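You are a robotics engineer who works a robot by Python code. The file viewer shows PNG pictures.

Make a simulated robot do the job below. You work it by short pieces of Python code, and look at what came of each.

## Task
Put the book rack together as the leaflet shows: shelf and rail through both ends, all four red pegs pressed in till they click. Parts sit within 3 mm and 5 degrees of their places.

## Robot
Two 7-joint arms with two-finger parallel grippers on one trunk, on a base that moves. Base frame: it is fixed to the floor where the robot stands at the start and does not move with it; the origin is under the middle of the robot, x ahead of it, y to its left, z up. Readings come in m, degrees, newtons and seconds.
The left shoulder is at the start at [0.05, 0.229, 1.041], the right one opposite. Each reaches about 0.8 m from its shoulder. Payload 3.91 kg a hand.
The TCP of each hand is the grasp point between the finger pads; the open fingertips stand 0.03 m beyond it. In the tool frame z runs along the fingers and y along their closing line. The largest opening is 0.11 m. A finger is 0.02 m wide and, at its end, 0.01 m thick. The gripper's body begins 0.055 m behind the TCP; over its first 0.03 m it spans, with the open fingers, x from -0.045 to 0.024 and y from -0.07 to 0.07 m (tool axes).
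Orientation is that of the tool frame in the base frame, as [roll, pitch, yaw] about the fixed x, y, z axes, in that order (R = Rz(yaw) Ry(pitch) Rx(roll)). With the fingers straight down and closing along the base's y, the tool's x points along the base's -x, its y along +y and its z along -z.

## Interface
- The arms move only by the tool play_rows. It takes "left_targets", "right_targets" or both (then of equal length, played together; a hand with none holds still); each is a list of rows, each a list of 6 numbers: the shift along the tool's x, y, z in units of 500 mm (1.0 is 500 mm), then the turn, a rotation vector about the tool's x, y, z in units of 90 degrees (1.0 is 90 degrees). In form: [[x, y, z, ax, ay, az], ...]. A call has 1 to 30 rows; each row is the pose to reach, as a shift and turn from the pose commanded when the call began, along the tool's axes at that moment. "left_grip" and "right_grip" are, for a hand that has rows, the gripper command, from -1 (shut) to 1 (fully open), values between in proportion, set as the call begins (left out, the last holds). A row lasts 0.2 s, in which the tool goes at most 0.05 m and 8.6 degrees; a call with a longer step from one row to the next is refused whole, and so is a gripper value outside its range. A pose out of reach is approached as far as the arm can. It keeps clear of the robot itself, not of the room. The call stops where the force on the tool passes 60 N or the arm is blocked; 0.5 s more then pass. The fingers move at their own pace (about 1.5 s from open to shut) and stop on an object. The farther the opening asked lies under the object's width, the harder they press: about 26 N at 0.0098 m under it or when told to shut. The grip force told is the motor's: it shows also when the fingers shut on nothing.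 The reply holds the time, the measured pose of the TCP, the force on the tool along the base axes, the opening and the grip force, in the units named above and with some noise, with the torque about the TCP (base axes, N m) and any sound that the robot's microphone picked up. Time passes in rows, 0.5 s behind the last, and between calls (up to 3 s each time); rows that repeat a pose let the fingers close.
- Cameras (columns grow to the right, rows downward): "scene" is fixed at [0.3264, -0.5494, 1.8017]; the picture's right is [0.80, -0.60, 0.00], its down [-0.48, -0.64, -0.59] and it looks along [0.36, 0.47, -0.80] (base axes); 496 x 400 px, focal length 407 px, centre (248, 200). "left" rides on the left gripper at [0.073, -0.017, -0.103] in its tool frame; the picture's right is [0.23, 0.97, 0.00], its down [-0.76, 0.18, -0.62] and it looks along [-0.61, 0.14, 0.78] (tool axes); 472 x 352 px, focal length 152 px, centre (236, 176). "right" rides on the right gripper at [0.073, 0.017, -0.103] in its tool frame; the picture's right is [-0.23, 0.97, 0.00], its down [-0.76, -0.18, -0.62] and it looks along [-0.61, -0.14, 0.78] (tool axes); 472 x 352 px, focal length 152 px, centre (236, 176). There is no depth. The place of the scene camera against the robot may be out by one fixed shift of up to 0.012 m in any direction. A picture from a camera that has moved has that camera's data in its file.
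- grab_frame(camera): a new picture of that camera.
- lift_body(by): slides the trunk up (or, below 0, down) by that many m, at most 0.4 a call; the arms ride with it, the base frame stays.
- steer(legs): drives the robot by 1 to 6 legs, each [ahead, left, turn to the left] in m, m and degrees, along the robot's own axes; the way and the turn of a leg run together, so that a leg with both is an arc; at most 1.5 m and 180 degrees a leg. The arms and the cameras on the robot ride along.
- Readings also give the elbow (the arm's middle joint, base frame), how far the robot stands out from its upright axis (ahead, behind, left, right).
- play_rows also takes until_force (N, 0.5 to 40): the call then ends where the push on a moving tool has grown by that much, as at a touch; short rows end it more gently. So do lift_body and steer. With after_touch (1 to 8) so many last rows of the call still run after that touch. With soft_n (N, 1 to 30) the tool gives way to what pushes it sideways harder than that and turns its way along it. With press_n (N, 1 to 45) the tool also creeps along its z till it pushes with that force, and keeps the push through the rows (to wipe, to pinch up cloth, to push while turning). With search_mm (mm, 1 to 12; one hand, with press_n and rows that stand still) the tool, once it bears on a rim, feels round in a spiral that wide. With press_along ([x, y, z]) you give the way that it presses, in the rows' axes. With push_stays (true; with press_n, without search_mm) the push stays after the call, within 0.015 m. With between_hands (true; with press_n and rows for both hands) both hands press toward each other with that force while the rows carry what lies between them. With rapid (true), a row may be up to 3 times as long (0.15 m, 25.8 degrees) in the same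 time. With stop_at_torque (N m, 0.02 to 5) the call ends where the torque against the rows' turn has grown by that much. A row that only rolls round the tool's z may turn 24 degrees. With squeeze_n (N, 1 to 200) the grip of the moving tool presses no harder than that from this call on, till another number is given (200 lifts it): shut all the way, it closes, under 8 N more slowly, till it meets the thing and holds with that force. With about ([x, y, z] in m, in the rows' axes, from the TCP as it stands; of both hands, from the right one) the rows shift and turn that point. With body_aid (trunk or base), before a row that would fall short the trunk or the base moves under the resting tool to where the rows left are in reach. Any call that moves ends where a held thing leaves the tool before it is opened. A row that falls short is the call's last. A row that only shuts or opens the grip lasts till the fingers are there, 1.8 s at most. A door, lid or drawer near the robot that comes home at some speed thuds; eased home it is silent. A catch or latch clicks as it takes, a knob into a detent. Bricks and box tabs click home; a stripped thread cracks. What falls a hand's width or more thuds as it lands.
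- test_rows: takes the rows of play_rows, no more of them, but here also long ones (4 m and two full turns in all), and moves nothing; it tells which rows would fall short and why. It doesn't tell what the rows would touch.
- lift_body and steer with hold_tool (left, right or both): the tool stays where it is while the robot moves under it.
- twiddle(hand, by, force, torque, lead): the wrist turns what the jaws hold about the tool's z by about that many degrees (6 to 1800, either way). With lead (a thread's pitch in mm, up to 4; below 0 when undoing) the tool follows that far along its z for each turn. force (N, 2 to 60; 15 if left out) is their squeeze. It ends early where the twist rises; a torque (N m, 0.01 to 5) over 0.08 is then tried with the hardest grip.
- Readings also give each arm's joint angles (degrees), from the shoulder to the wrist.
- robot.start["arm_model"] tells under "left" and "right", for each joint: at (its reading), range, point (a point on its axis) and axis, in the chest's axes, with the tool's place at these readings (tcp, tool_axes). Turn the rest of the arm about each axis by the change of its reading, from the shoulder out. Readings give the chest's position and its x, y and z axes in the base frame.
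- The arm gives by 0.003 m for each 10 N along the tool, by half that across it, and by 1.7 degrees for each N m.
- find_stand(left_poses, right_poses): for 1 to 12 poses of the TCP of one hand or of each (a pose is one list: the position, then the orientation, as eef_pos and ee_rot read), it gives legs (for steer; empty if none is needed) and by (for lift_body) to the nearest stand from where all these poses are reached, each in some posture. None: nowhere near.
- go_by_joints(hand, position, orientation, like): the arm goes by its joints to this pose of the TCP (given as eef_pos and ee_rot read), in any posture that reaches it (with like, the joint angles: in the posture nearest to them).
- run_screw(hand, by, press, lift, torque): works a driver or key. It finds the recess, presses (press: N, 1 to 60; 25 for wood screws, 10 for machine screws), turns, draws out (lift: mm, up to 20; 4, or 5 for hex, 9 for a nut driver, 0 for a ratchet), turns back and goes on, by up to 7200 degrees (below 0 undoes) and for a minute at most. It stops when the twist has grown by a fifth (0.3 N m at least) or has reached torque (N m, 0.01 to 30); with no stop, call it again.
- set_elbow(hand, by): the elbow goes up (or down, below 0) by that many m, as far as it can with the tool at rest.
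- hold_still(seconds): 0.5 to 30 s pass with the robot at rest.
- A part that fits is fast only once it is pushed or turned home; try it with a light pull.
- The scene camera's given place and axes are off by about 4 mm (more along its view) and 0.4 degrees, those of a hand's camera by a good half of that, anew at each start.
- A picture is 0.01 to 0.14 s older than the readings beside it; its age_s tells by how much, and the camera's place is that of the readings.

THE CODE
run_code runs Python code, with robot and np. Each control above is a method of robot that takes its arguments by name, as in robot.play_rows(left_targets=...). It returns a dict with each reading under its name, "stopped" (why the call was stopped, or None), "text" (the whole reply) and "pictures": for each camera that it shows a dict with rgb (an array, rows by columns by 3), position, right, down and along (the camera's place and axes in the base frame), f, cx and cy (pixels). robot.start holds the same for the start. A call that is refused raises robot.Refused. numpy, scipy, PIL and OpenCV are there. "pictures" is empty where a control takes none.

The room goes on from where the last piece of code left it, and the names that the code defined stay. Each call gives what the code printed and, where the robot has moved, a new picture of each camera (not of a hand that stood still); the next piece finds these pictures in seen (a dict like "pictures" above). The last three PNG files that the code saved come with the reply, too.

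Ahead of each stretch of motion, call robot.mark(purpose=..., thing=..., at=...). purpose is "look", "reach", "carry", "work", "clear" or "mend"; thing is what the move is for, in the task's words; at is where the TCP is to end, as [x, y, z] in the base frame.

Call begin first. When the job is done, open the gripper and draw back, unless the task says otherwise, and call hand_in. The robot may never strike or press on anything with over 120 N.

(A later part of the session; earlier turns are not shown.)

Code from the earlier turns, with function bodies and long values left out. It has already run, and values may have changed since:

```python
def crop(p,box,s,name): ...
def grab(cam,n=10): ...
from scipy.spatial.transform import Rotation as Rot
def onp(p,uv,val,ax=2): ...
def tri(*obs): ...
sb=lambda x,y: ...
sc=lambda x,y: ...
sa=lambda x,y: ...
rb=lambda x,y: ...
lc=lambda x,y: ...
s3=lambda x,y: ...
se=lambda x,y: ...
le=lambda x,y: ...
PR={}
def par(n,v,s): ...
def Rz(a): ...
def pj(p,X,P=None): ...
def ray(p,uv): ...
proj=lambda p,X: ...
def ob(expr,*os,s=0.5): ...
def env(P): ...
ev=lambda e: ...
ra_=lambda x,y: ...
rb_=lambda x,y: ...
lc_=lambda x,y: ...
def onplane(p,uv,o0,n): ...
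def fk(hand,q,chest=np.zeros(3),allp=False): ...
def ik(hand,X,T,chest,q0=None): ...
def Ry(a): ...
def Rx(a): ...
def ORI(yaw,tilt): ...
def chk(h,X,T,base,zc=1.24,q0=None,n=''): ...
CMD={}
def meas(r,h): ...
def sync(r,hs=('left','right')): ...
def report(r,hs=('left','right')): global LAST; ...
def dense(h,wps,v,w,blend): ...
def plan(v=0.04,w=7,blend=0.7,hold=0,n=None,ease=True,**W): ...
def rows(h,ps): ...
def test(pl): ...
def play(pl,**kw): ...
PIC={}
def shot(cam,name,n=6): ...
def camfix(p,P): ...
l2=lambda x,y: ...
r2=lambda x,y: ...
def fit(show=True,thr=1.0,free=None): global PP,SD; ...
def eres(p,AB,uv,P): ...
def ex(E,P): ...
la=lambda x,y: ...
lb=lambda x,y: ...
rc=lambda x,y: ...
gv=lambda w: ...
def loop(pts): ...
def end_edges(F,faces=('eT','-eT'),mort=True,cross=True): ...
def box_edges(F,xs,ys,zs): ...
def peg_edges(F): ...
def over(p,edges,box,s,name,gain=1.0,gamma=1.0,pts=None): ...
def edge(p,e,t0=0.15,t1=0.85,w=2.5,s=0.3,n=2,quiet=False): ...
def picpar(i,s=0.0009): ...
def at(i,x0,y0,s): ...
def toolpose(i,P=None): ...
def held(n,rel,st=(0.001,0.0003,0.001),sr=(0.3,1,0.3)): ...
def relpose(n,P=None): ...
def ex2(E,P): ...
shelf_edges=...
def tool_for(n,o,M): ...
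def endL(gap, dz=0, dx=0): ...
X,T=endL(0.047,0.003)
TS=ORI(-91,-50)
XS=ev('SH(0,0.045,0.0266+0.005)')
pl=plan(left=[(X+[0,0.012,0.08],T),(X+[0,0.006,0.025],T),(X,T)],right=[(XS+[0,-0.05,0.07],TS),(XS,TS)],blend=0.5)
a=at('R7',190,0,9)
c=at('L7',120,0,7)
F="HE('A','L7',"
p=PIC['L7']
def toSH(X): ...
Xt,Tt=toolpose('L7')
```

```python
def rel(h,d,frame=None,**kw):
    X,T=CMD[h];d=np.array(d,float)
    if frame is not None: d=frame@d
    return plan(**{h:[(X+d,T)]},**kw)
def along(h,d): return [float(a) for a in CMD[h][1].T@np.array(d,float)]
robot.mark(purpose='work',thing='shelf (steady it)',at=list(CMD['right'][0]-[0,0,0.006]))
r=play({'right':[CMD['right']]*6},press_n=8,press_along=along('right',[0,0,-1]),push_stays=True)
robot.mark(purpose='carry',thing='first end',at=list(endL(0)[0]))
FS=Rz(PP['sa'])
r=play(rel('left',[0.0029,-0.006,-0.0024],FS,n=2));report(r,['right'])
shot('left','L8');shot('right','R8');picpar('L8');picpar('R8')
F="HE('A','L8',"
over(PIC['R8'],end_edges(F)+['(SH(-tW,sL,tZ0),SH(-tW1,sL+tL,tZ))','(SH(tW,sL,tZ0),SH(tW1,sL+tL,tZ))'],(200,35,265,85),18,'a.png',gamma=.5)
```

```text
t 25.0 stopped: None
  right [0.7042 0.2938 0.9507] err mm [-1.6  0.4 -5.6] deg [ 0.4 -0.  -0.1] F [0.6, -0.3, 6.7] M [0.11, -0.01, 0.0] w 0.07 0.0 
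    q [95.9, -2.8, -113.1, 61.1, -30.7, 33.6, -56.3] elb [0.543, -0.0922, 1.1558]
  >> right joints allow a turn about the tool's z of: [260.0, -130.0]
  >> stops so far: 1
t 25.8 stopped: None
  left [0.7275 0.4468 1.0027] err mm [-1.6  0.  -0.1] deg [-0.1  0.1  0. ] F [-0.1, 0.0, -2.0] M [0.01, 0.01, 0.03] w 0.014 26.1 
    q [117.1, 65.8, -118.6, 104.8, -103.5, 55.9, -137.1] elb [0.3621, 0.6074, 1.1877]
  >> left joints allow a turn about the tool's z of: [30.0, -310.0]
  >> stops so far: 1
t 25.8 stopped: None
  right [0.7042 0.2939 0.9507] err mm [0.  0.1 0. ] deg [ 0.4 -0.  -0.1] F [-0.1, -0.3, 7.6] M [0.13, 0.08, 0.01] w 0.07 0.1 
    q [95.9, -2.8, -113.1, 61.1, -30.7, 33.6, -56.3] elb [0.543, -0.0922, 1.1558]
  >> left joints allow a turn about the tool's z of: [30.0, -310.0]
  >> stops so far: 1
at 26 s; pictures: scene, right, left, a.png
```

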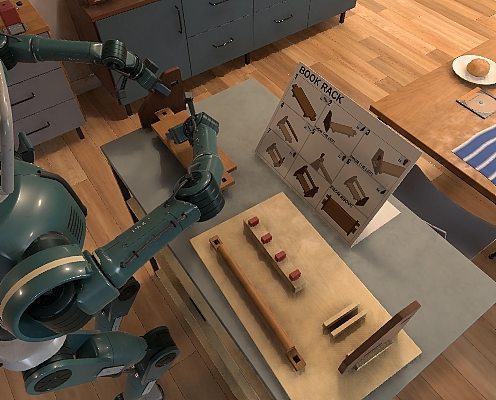

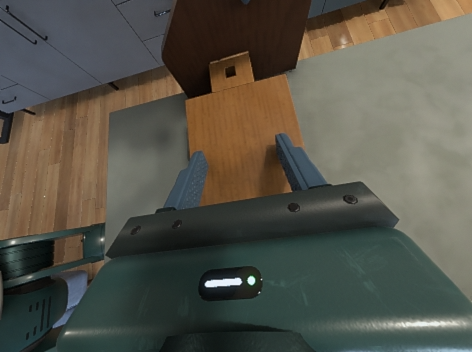

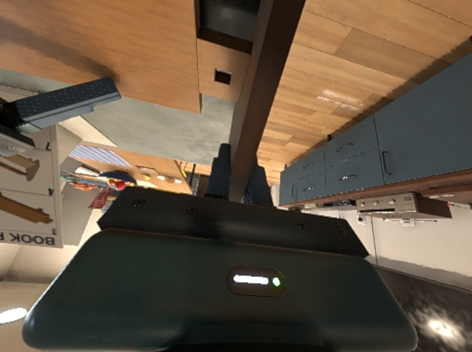

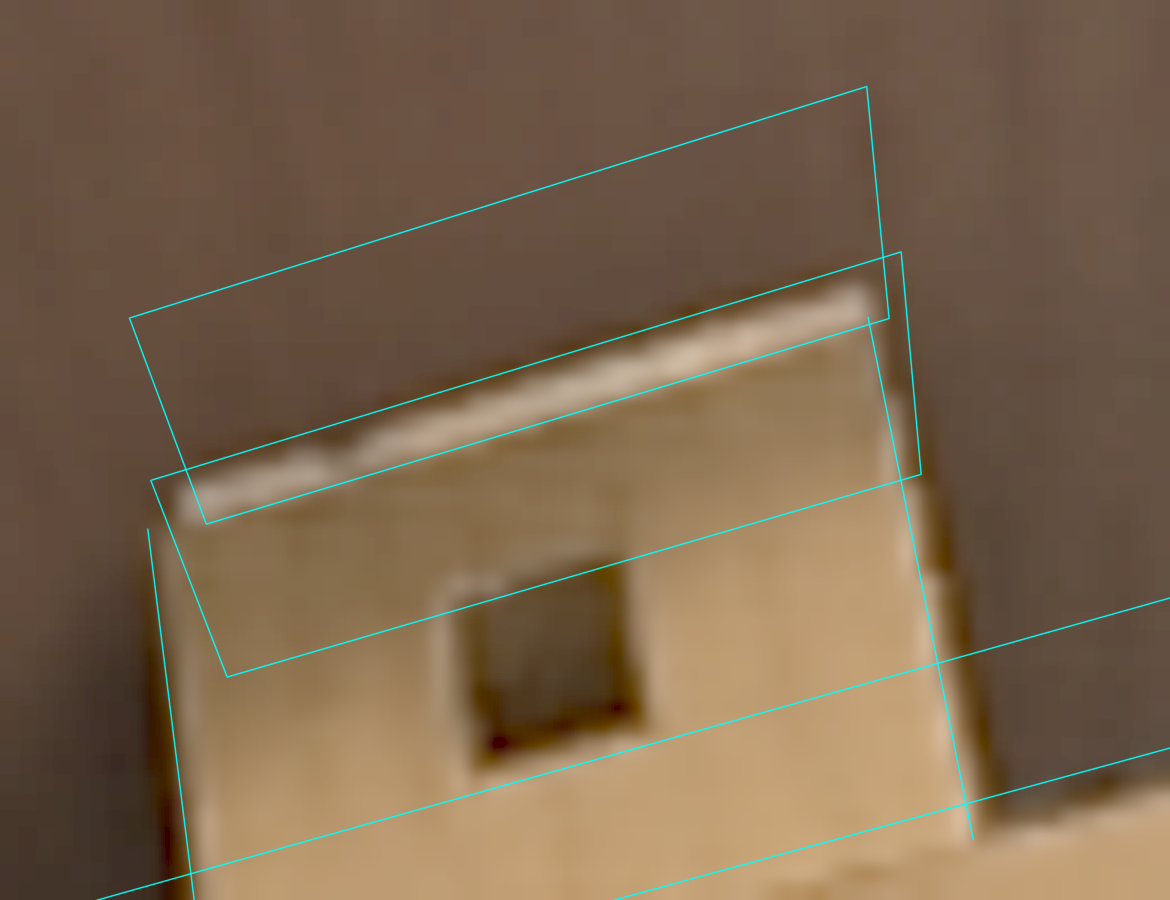

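```python
def line(h,d,ss,off=(0,0,0)):
    X,T=CMD[h];d=np.array(d,float);return {h:[(X+np.array(off)+d*s/1000,T) for s in ss]}
Xb=CMD['left'][0].copy()
r=play(line('left',-FS[:,1],[1,2.2,3.5,5,8,12,17,22,27,32,36,38.5,40,41,41.8,42.6],off=(-0.0002,0,0)),until_force=4);report(r,['right'])
shot('left','L9');shot('right','R9');picpar('L9');picpar('R9')
crop(PIC['R9'],(140,0,340,140),6,'a.png');crop(PIC['L9'],(150,0,350,160),6,'b.png')
```

```text
t 27.5 stopped: stopped in row 6 (left hand): the force on the tool changed by as much as was asked; the commanded pose now lies on the row's line, as far along as the tool got
  left [0.727  0.444  1.0018] err mm [-1.1 39.8 -1. ] deg [ 0.1  0.  -0.1] F [-0.6, 0.2, -4.0] M [-0.04, 0.0, 0.03] w 0.014 26.4 
    q [116.8, 65.4, -118.5, 105.1, -104.0, 56.2, -136.3] elb [0.3651, 0.6087, 1.1883]
  >> left joints allow a turn about the tool's z of: [30.0, -310.0]
  >> stops so far: 1
  >> stopped in row 6 (left hand): the force on the tool changed by as much as was asked; the commanded pose now lies on the row's line, as far along as the tool got
t 27.5 stopped: stopped in row 6 (left hand): the force on the tool changed by as much as was asked; the commanded pose now lies on the row's line, as far along as the tool got
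  right [0.7043 0.2935 0.9507] err mm [ 0.1 -0.3  0. ] deg [ 0.4 -0.  -0.1] F [-0.7, 0.5, 6.7] M [0.16, 0.05, 0.01] w 0.07 0.1 
    q [95.9, -2.7, -113.1, 61.2, -30.8, 33.6, -56.3] elb [0.5438, -0.0935, 1.1553]
  >> left joints allow a turn about the tool's z of: [30.0, -310.0]
  >> stops so far: 1
  >> stopped in row 6 (left hand): the force on the tool changed by as much as was asked; the commanded pose now lies on the row's line, as far along as the tool got
at 27 s; pictures: scene, left, a.png, b.png
```

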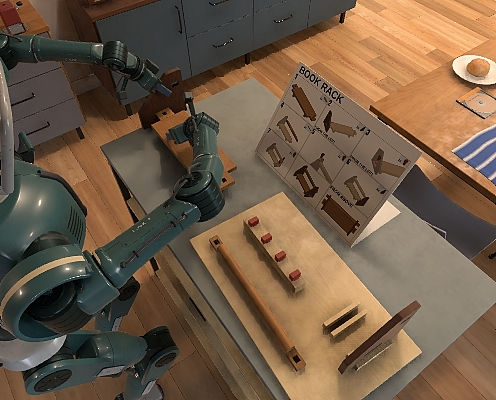

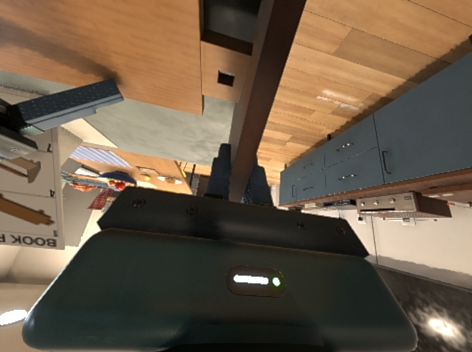

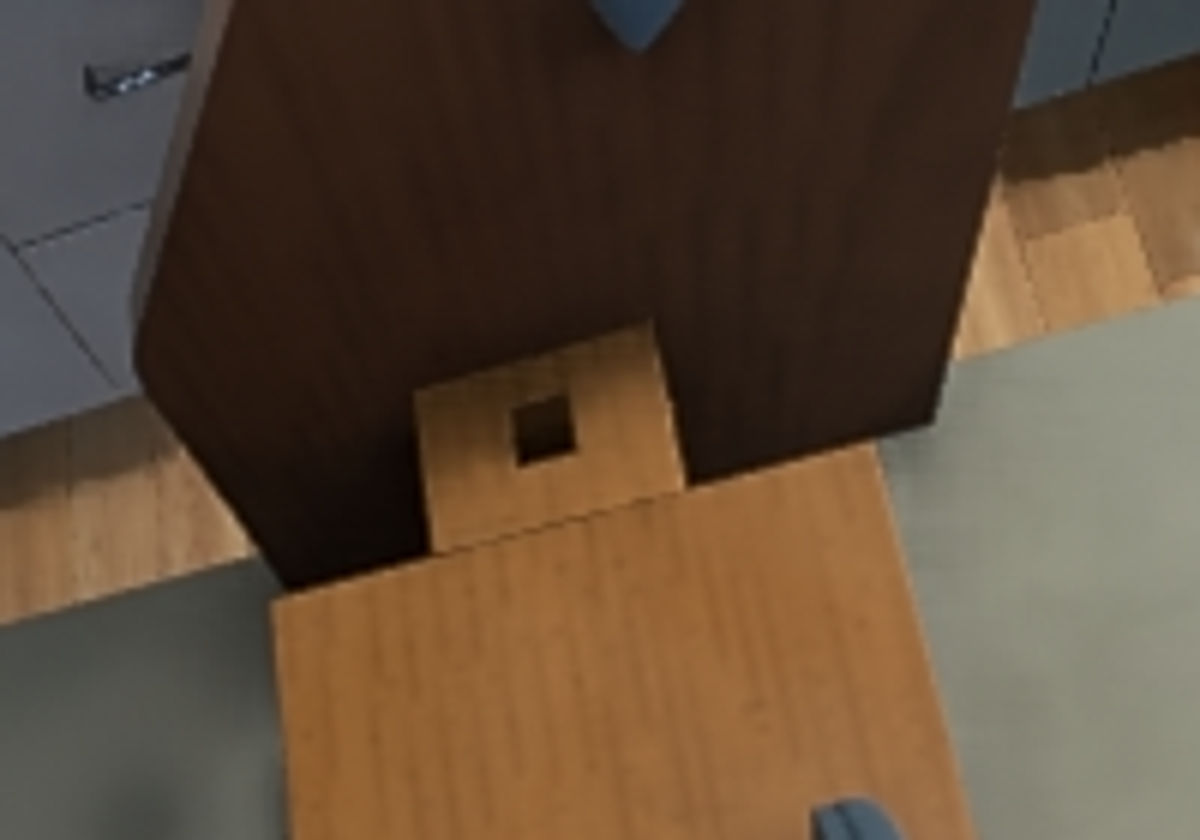

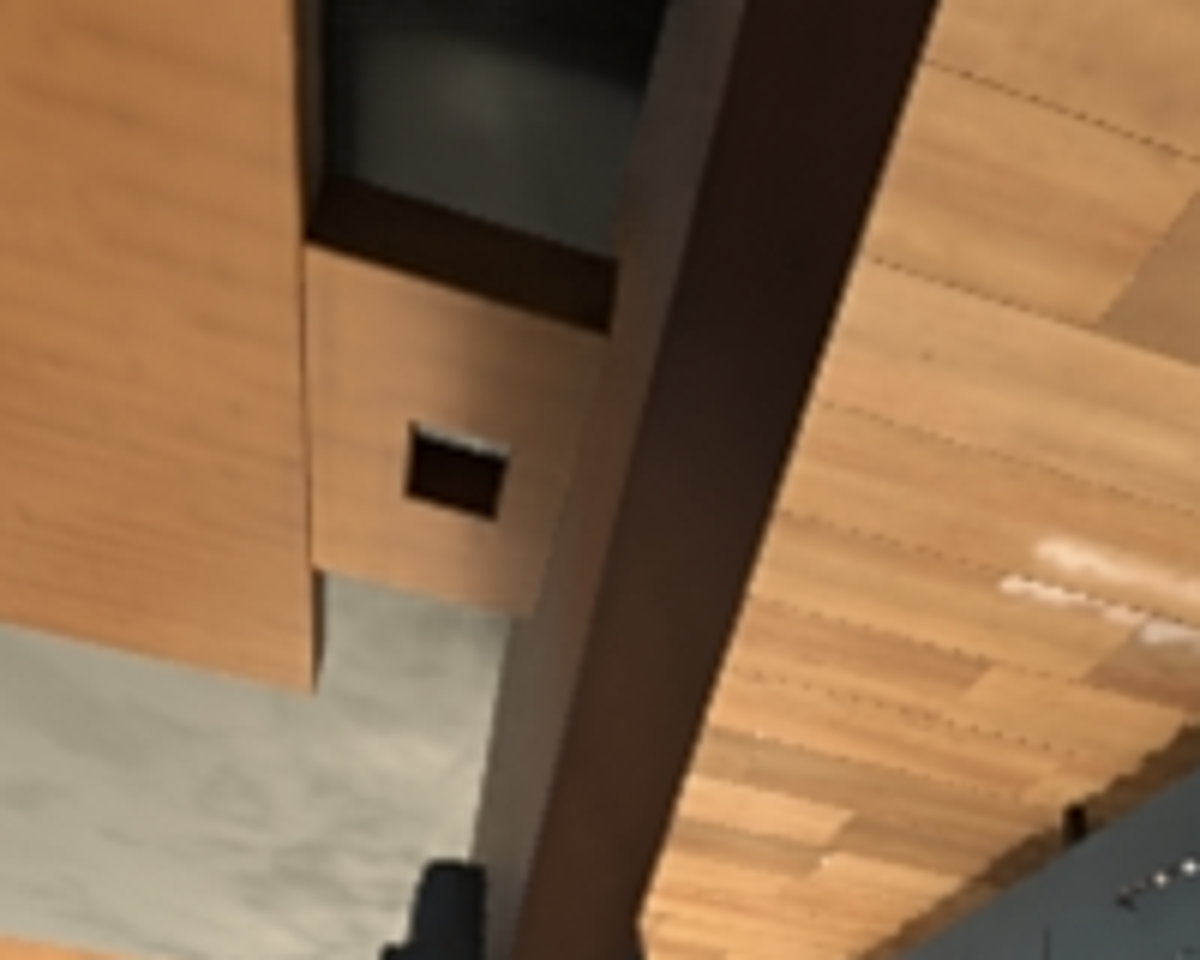

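```python
def same(new,old):
    PIC[new]['id']=old
    for k in ('position','right','down','along'): PIC[new][k]=PIC[old][k]
    PIC[new].pop('M0',None)
    for k in list(PR):
        if k.startswith(new+'_'): del PR[k]
same('R9','R8')
def picn(*ids): return [n for n in PR if n.split('_')[0] in ids and '_' in n]
def tenL(p,t1=.85):
    edge(p,'(SH(-tW,sL,tZ0),SH(-tW1,sL+tL,tZ))',.15,t1,quiet=True);edge(p,'(SH(tW,sL,tZ0),SH(tW1,sL+tL,tZ))',.15,t1,quiet=True)
    for e in box_edges('SH(',('-hW','hW'),('sL+hO-hW','sL+hO+hW'),('0',))[:3]: edge(p,e,w=2,quiet=True)
    edge(p,'(SH(sW,sL),SH(sW,-sL))',.02,.22,n=3,quiet=True);edge(p,'(SH(sW,sL),SH(tW,sL))',w=1.5,quiet=True)
for it in range(2):
    for i in ('L8','L9','R8'): tenL(PIC[i])
    edge(PIC['R8'],'(SH(-sW,sL),SH(-sW,-sL))',.02,.22,n=3,quiet=True);edge(PIC['R8'],'(SH(-sW,sL),SH(-tW,sL))',quiet=True)
    for k in '89':
        p=PIC['R'+k];F=f"HE('A','L{k}',"
        edge(p,f'({F}eW,-eT,0),{F}eW,-eT,eH))',.03,.35,quiet=True);edge(p,f'({F}-eW,-eT,0),{F}-eW,-eT,eH0))',quiet=True);edge(p,f'({F}-eW,-eT,0),{F}eW,-eT,0))',.92,.99,quiet=True);edge(p,f'({F}-eW,-eT,eH0),{F}eX,-eT,eH))',.03,.25,quiet=True)
    fit(show=False,thr=1.5,free=picn('L8','L9','R8'))
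for k in '789':
    F=f"HE('A','L{k}',";print(k,toSH(ev(F+'m1x,-eT,m1z)'))*1000,toolpose('L'+k)[0],np.degrees(Rot.from_matrix(FS.T@toolpose('L'+k)[1]@relpose('A')[1]).as_rotvec()))
d=np.abs(PIC['R9']['rgb'].astype(int)-PIC['R8']['rgb']).astype(np.uint8)*3
crop(d,(140,0,340,140),5,'a.png')
```

```text
rms 0.3312655043301187 0.21559258268482115
rms 0.3312655043301187 0.21475804517161567
7 [ -2.5766 197.9951  -3.0257] [0.7232 0.4537 1.0038] [-0.1285 -0.2012  0.1347]
8 [  1.4924 190.8978  -4.3818] [0.727  0.4465 1.0025] [-0.0673 -0.2783  0.2126]
9 [  1.5293 189.5548  -5.5621] [0.7271 0.4448 1.0013] [ 0.1617 -0.2031  0.099 ]
at 27 s; pictures: a.png
```

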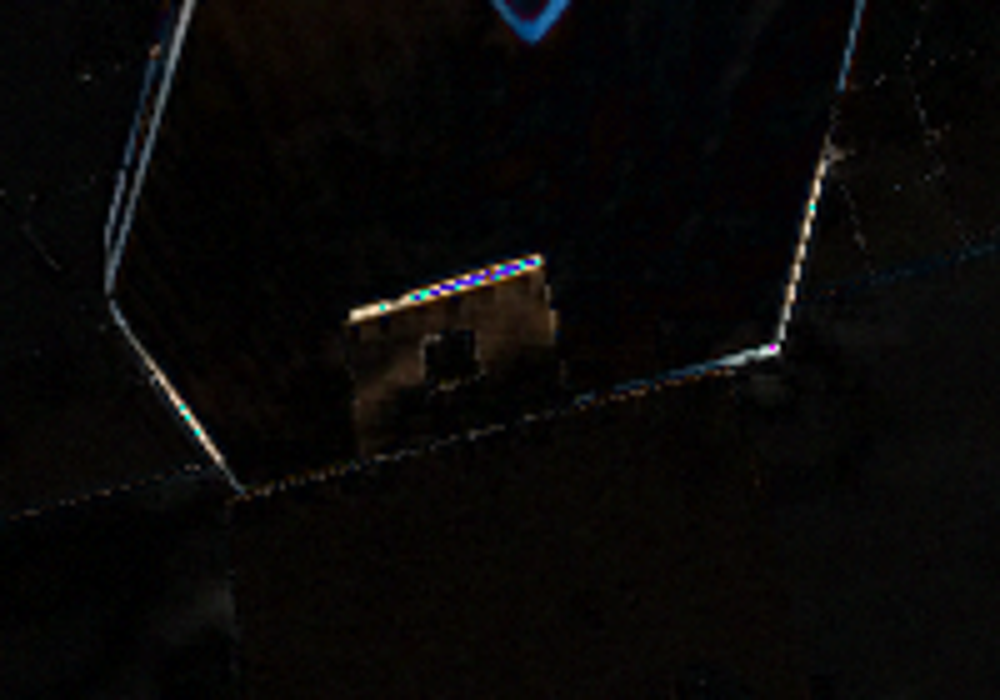

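```python
r=play(line('left',-FS[:,1],[0.3,1.5,3,5,8,12,17,22,27,32,35,37,38.3,39.3,40.1,40.9],off=(-0.0004,0,-0.0011)),until_force=7);report(r,['right'])
shot('left','L10');shot('right','R10');picpar('L10');same('R10','R8')
crop(PIC['R10'],(140,0,340,140),5,'a.png');crop(PIC['L10'],(150,0,350,160),5,'b.png')
```

```text
t 30.8 stopped: None
  left [0.727  0.4056 1.0016] err mm [1.2 2.5 0.9] deg [ 0.2  0.1 -0.1] F [0.5, 2.3, -1.3] M [0.19, 0.0, 0.0] w 0.014 25.9 
    q [115.7, 60.9, -117.2, 107.4, -106.5, 57.8, -128.7] elb [0.3849, 0.5913, 1.1949]
  >> left joints allow a turn about the tool's z of: [40.0, -300.0]
  >> stops so far: 1
t 30.8 stopped: None
  right [0.7042 0.2941 0.9507] err mm [0.  0.3 0. ] deg [ 0.4 -0.  -0.1] F [1.1, -0.5, 7.4] M [0.13, 0.06, -0.04] w 0.07 0.1 
    q [95.9, -2.7, -113.0, 61.1, -30.8, 33.5, -56.4] elb [0.5421, -0.095, 1.155]
  >> left joints allow a turn about the tool's z of: [40.0, -300.0]
  >> stops so far: 1
at 31 s; pictures: scene, left, a.png, b.png
```

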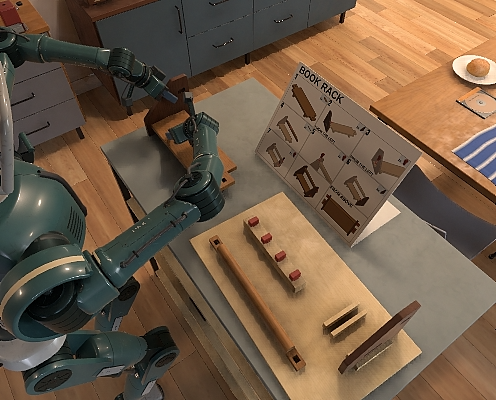

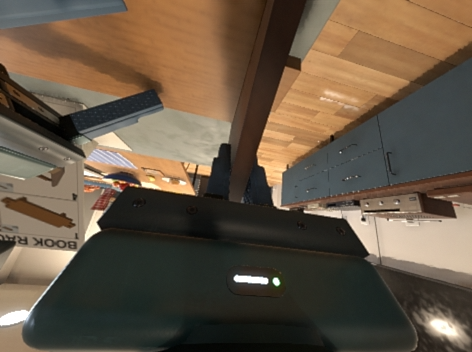

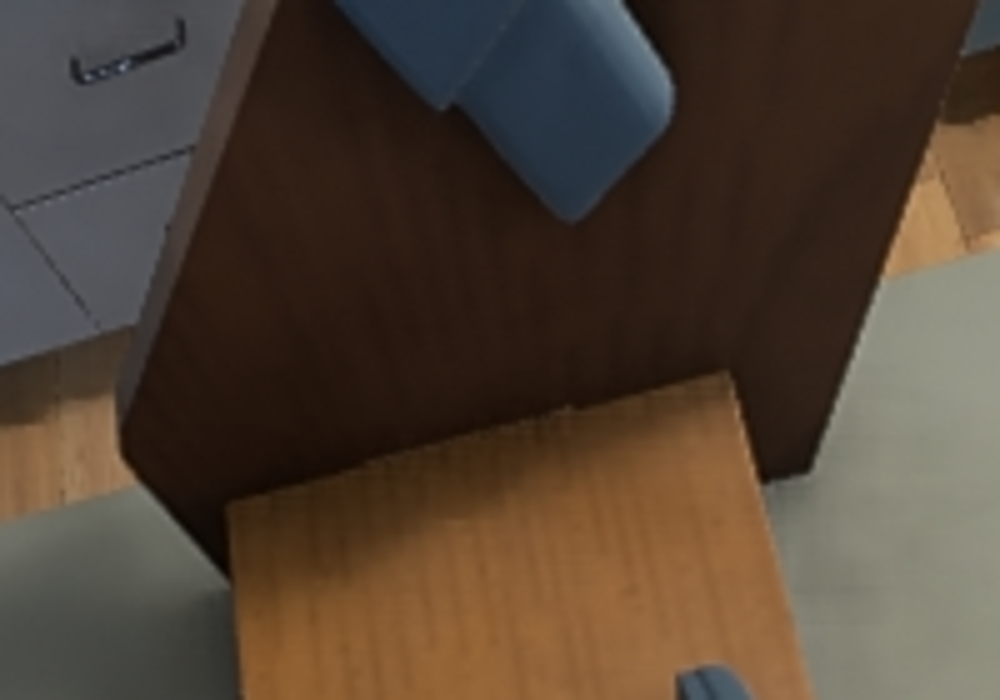

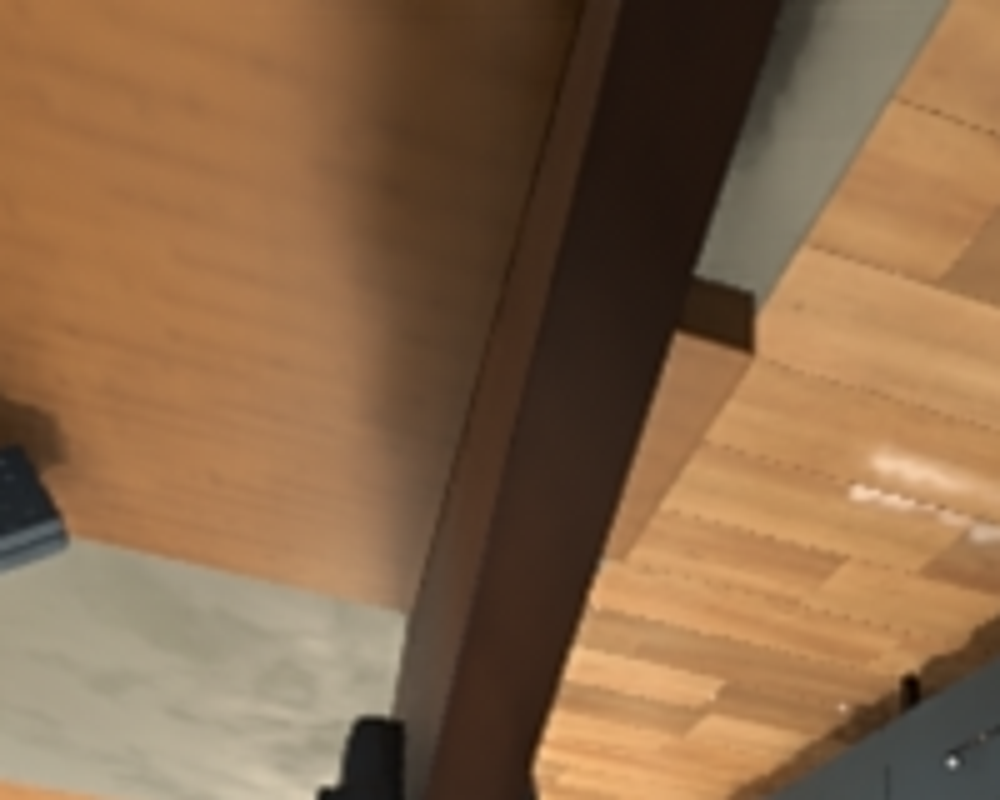

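```python
robot.mark(purpose='work',thing='first end',at=list(CMD['left'][0]))
r=play(rel('left',[0,-0.0012,-0.0006],FS,n=2,hold=2));report(r,['right'])
shot('left','L11');shot('right','R11');picpar('L11');same('R11','R8')
F="HE('A','L11',"
over(PIC['R11'],end_edges(F,('-eT',))+shelf_edges[:4],(140,0,340,140),6,'a.png',gamma=.6)
over(PIC['L11'],end_edges(F,('-eT',))+shelf_edges,(150,0,350,160),5,'b.png',gamma=.6)
```

```text
t 31.7 stopped: None
  left [0.7271 0.4041 1.0017] err mm [1.3 2.2 1.6] deg [0.6 0.  0.1] F [0.5, 3.9, -0.7] M [0.32, -0.05, -0.03] w 0.014 25.9 
    q [115.7, 60.8, -117.3, 107.7, -106.9, 58.1, -128.3] elb [0.3884, 0.5939, 1.1962]
  >> left joints allow a turn about the tool's z of: [40.0, -300.0]
  >> stops so far: 1
t 31.7 stopped: None
  right [0.7042 0.2941 0.9507] err mm [0.  0.3 0. ] deg [ 0.4 -0.  -0.1] F [1.0, -0.6, 8.8] M [0.13, 0.07, 0.01] w 0.07 0.1 
    q [95.9, -2.7, -113.0, 61.1, -30.8, 33.5, -56.4] elb [0.5421, -0.095, 1.155]
  >> left joints allow a turn about the tool's z of: [40.0, -300.0]
  >> stops so far: 1
at 32 s; pictures: scene, a.png, b.png
```

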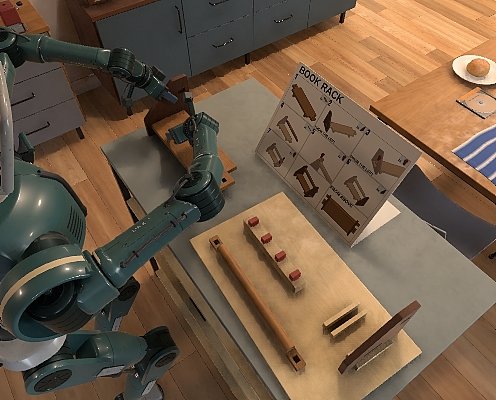

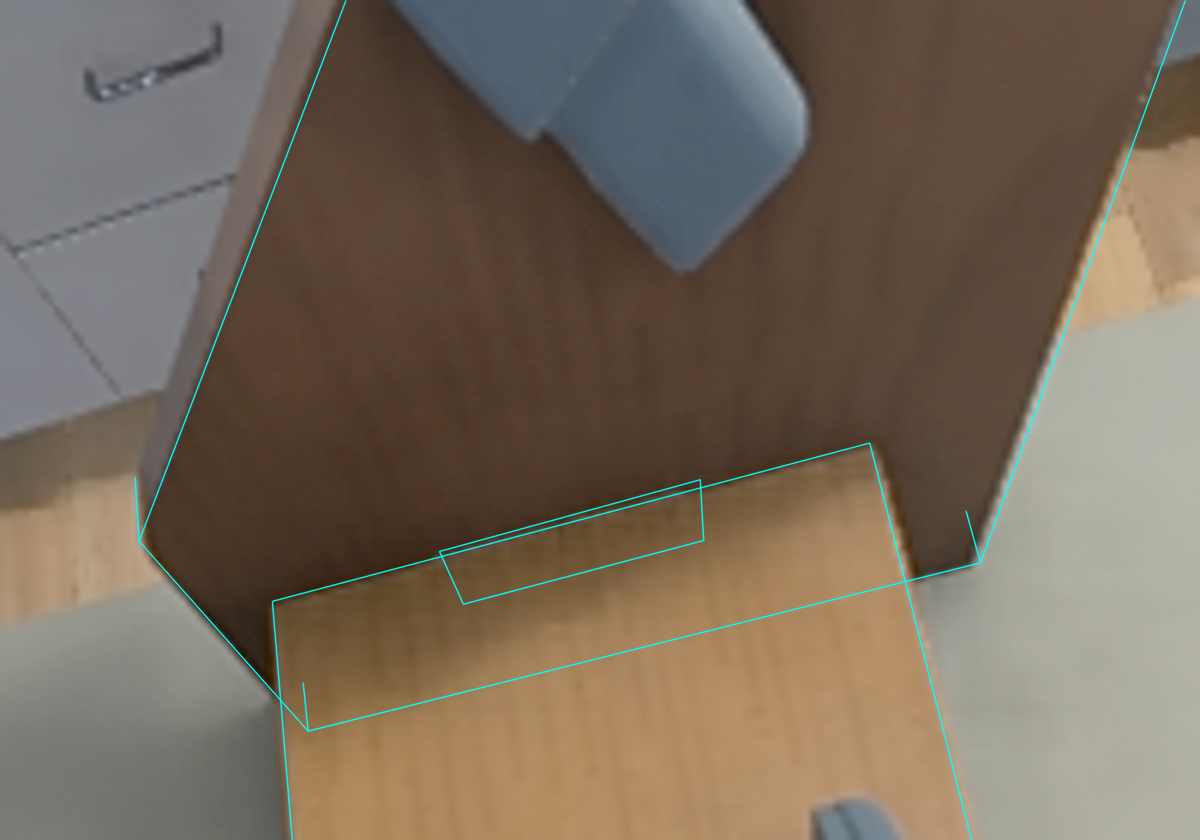

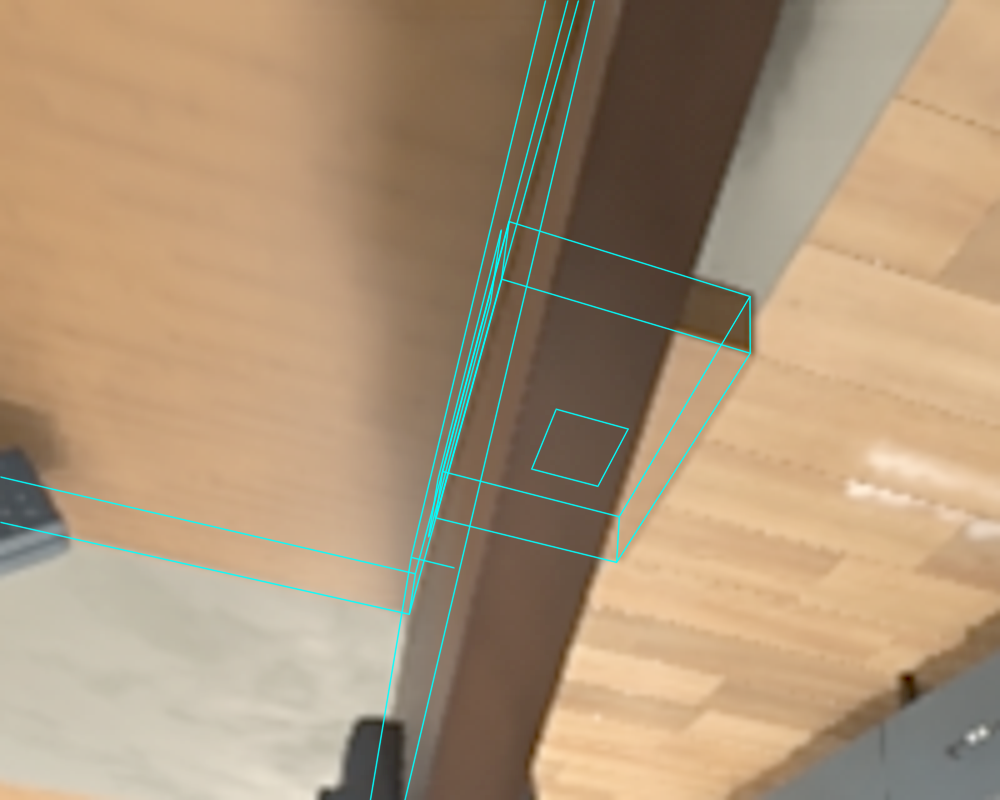

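```python
robot.mark(purpose='clear',thing='first end',at=list(CMD['left'][0]-CMD['left'][1][:,2]*0.08))
r=play({'left':[CMD['left']]},left_grip=gv(0.045));sync_err=meas(r,'left')[0]-CMD['left'][0]
CMD['left']=(CMD['left'][0]+0.5*sync_err+0.5*np.array([0.0012,0.0015,0.001]),CMD['left'][1])
shot('right','R12');same('R12','R8')
def peg_tool(top,yaw,side):  # side +1: hand on the left of the peg
    T=ORI(np.degrees(yaw)+90*side,-30);return top+Rz(yaw)@np.array([0,0.0182*side,0.0155]),T
XP,TP=peg_tool(ev('PG(1)'),PP['pa'],1)
TR=ORI(np.degrees(PP['ra'])-90,-45);XR=ev('RA(0,0,0)')+[0,-0.03,0.11]
XL,TLc=CMD['left'];XRc,TRc=CMD['right']
pl=plan(left=[(XL-TLc[:,2]*0.08,TLc),(XL+[-0.055,-0.04,0.105],ORI(8,28)),(XP+[0,0.06,0.09],ORI(80,-25)),(XP+[0,0.003,0.035],TP)],right=[(XRc+[0,-0.02,0.05],TRc),([0.64,-0.02,1.06],ORI(-93,-47)),(XR,TR)],blend=0.5,w=7.5)
for (a,Ta),(b,_) in zip(pl['left'],pl['right']): print(a,(a+Ta@[.073,-.017,-.103]).round(3),b)
t=test(pl)
```

```text
t 33.7 stopped: None
  left [0.7274 0.4049 1.0012] err mm [1.6 3.  1.1] deg [-0.3 -0.  -0. ] F [-0.6, 0.5, -1.4] M [-0.05, -0.02, -0.01] w 0.0448 0.1 
    q [115.4, 61.0, -117.1, 107.4, -106.6, 57.5, -128.6] elb [0.3877, 0.5956, 1.1925]
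  >> left joints allow a turn about the tool's z of: [40.0, -300.0]
  >> stops so far: 1
[0.715  0.4044 1.0185] [0.596 0.389 1.061] [0.7041 0.2865 0.9683]
[0.6936 0.4036 1.0497] [0.574 0.389 1.092] [0.7025 0.2689 0.995 ]
[0.6794 0.3914 1.078 ] [0.563 0.371 1.125] [0.6967 0.2398 1.0073]
[0.6739 0.3661 1.0987] [0.564 0.335 1.154] [0.6895 0.2064 1.0143]
[0.6732 0.3366 1.101 ] [0.57  0.298 1.165] [0.6822 0.1729 1.0211]
[0.6741 0.3059 1.0957] [0.579 0.262 1.168] [0.6748 0.1394 1.0278]
[0.6751 0.2752 1.0903] [0.589 0.226 1.17 ] [0.6675 0.1059 1.0346]
[0.6761 0.2444 1.0848] [0.6   0.193 1.173] [0.6602 0.0724 1.0414]
[0.6772 0.2137 1.0793] [0.611 0.16  1.174] [0.6529 0.0389 1.0481]
[0.6782 0.183  1.0738] [0.623 0.129 1.175] [0.6455 0.0054 1.0546]
[0.6792 0.1522 1.0683] [0.635 0.1   1.176] [ 0.6373 -0.0279  1.0567]
[0.6802 0.1215 1.0628] [0.648 0.072 1.175] [ 0.6278 -0.0609  1.0519]
[0.6812 0.0908 1.0574] [0.66  0.045 1.174] [ 0.618  -0.0939  1.0454]
[0.6822 0.0601 1.0519] [0.672 0.019 1.172] [ 0.6082 -0.1268  1.0389]
[0.6832 0.0293 1.0464] [ 0.684 -0.005  1.169] [ 0.5984 -0.1597  1.0324]
[ 0.6841 -0.001   1.0382] [ 0.695 -0.028  1.162] [ 0.5886 -0.1927  1.0259]
[ 0.6844 -0.0296  1.018 ] [ 0.699 -0.05   1.143] [ 0.5788 -0.2256  1.0194]
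[ 0.6845 -0.0532  0.9955] [ 0.7   -0.069  1.121] [ 0.5704 -0.2536  1.0138]
[ 0.6845 -0.0643  0.9849] [ 0.701 -0.077  1.111] [ 0.5665 -0.2667  1.0112]
rows [19, 19] every row is in reach
at 34 s; pictures: scene, left
```

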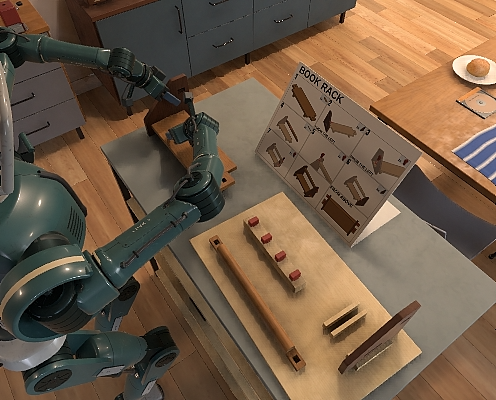

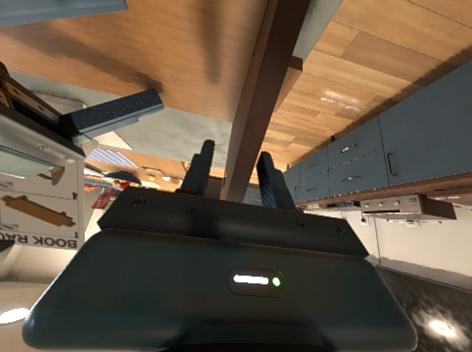

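```python
shot('left','L12');picpar('L12')
robot.mark(purpose='reach',thing='first red peg',at=list(XP))
r=play(pl,right_grip=gv(0.05));print(r['chest position'])
shot('left','L13');shot('right','R13');shot('scene','S13');picpar('L13');picpar('R13')
over(PIC['L13'],sum([peg_edges(f'PG({i},') for i in (1,2,3)],[]),(150,30,330,215),7,'a.png',gamma=.8)
crop(PIC['R13'],(130,0,380,215),5,'b.png')
over(PIC['R12'],end_edges("HE('A','L10',",('-eT',))+shelf_edges[:4],(140,0,340,140),5,'c.png',gamma=.6)
```

```text
t 37.9 stopped: None
  left [ 0.6848 -0.0656  0.9856] err mm [ 0.3 -1.3  0.7] deg [0.1 0.1 0.1] F [0.9, -0.5, -0.2] M [0.0, -0.01, 0.01] w 0.0448 0.1 
    q [99.6, -5.0, -102.4, 59.5, -57.1, 59.0, -37.6] elb [0.5404, 0.2895, 1.1792]
  right [ 0.5653 -0.2646  1.0079] err mm [-1.2  2.1 -3.3] deg [ 0.2 -0.   0.1] F [0.2, 0.6, 0.6] M [0.0, -0.02, 0.0] w 0.0501 0.1 
    q [121.8, 89.4, -120.2, 100.0, -45.4, 80.6, -78.3] elb [0.2577, -0.436, 1.1338]
  >> left joints allow a turn about the tool's z of: [140.0, -240.0]
  >> right joints allow a turn about the tool's z of: [250.0, -90.0]
  >> stops so far: 1
[0.1838, 0.102, 1.1314]
at 38 s; pictures: scene, right, left, a.png, b.png, c.png
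```

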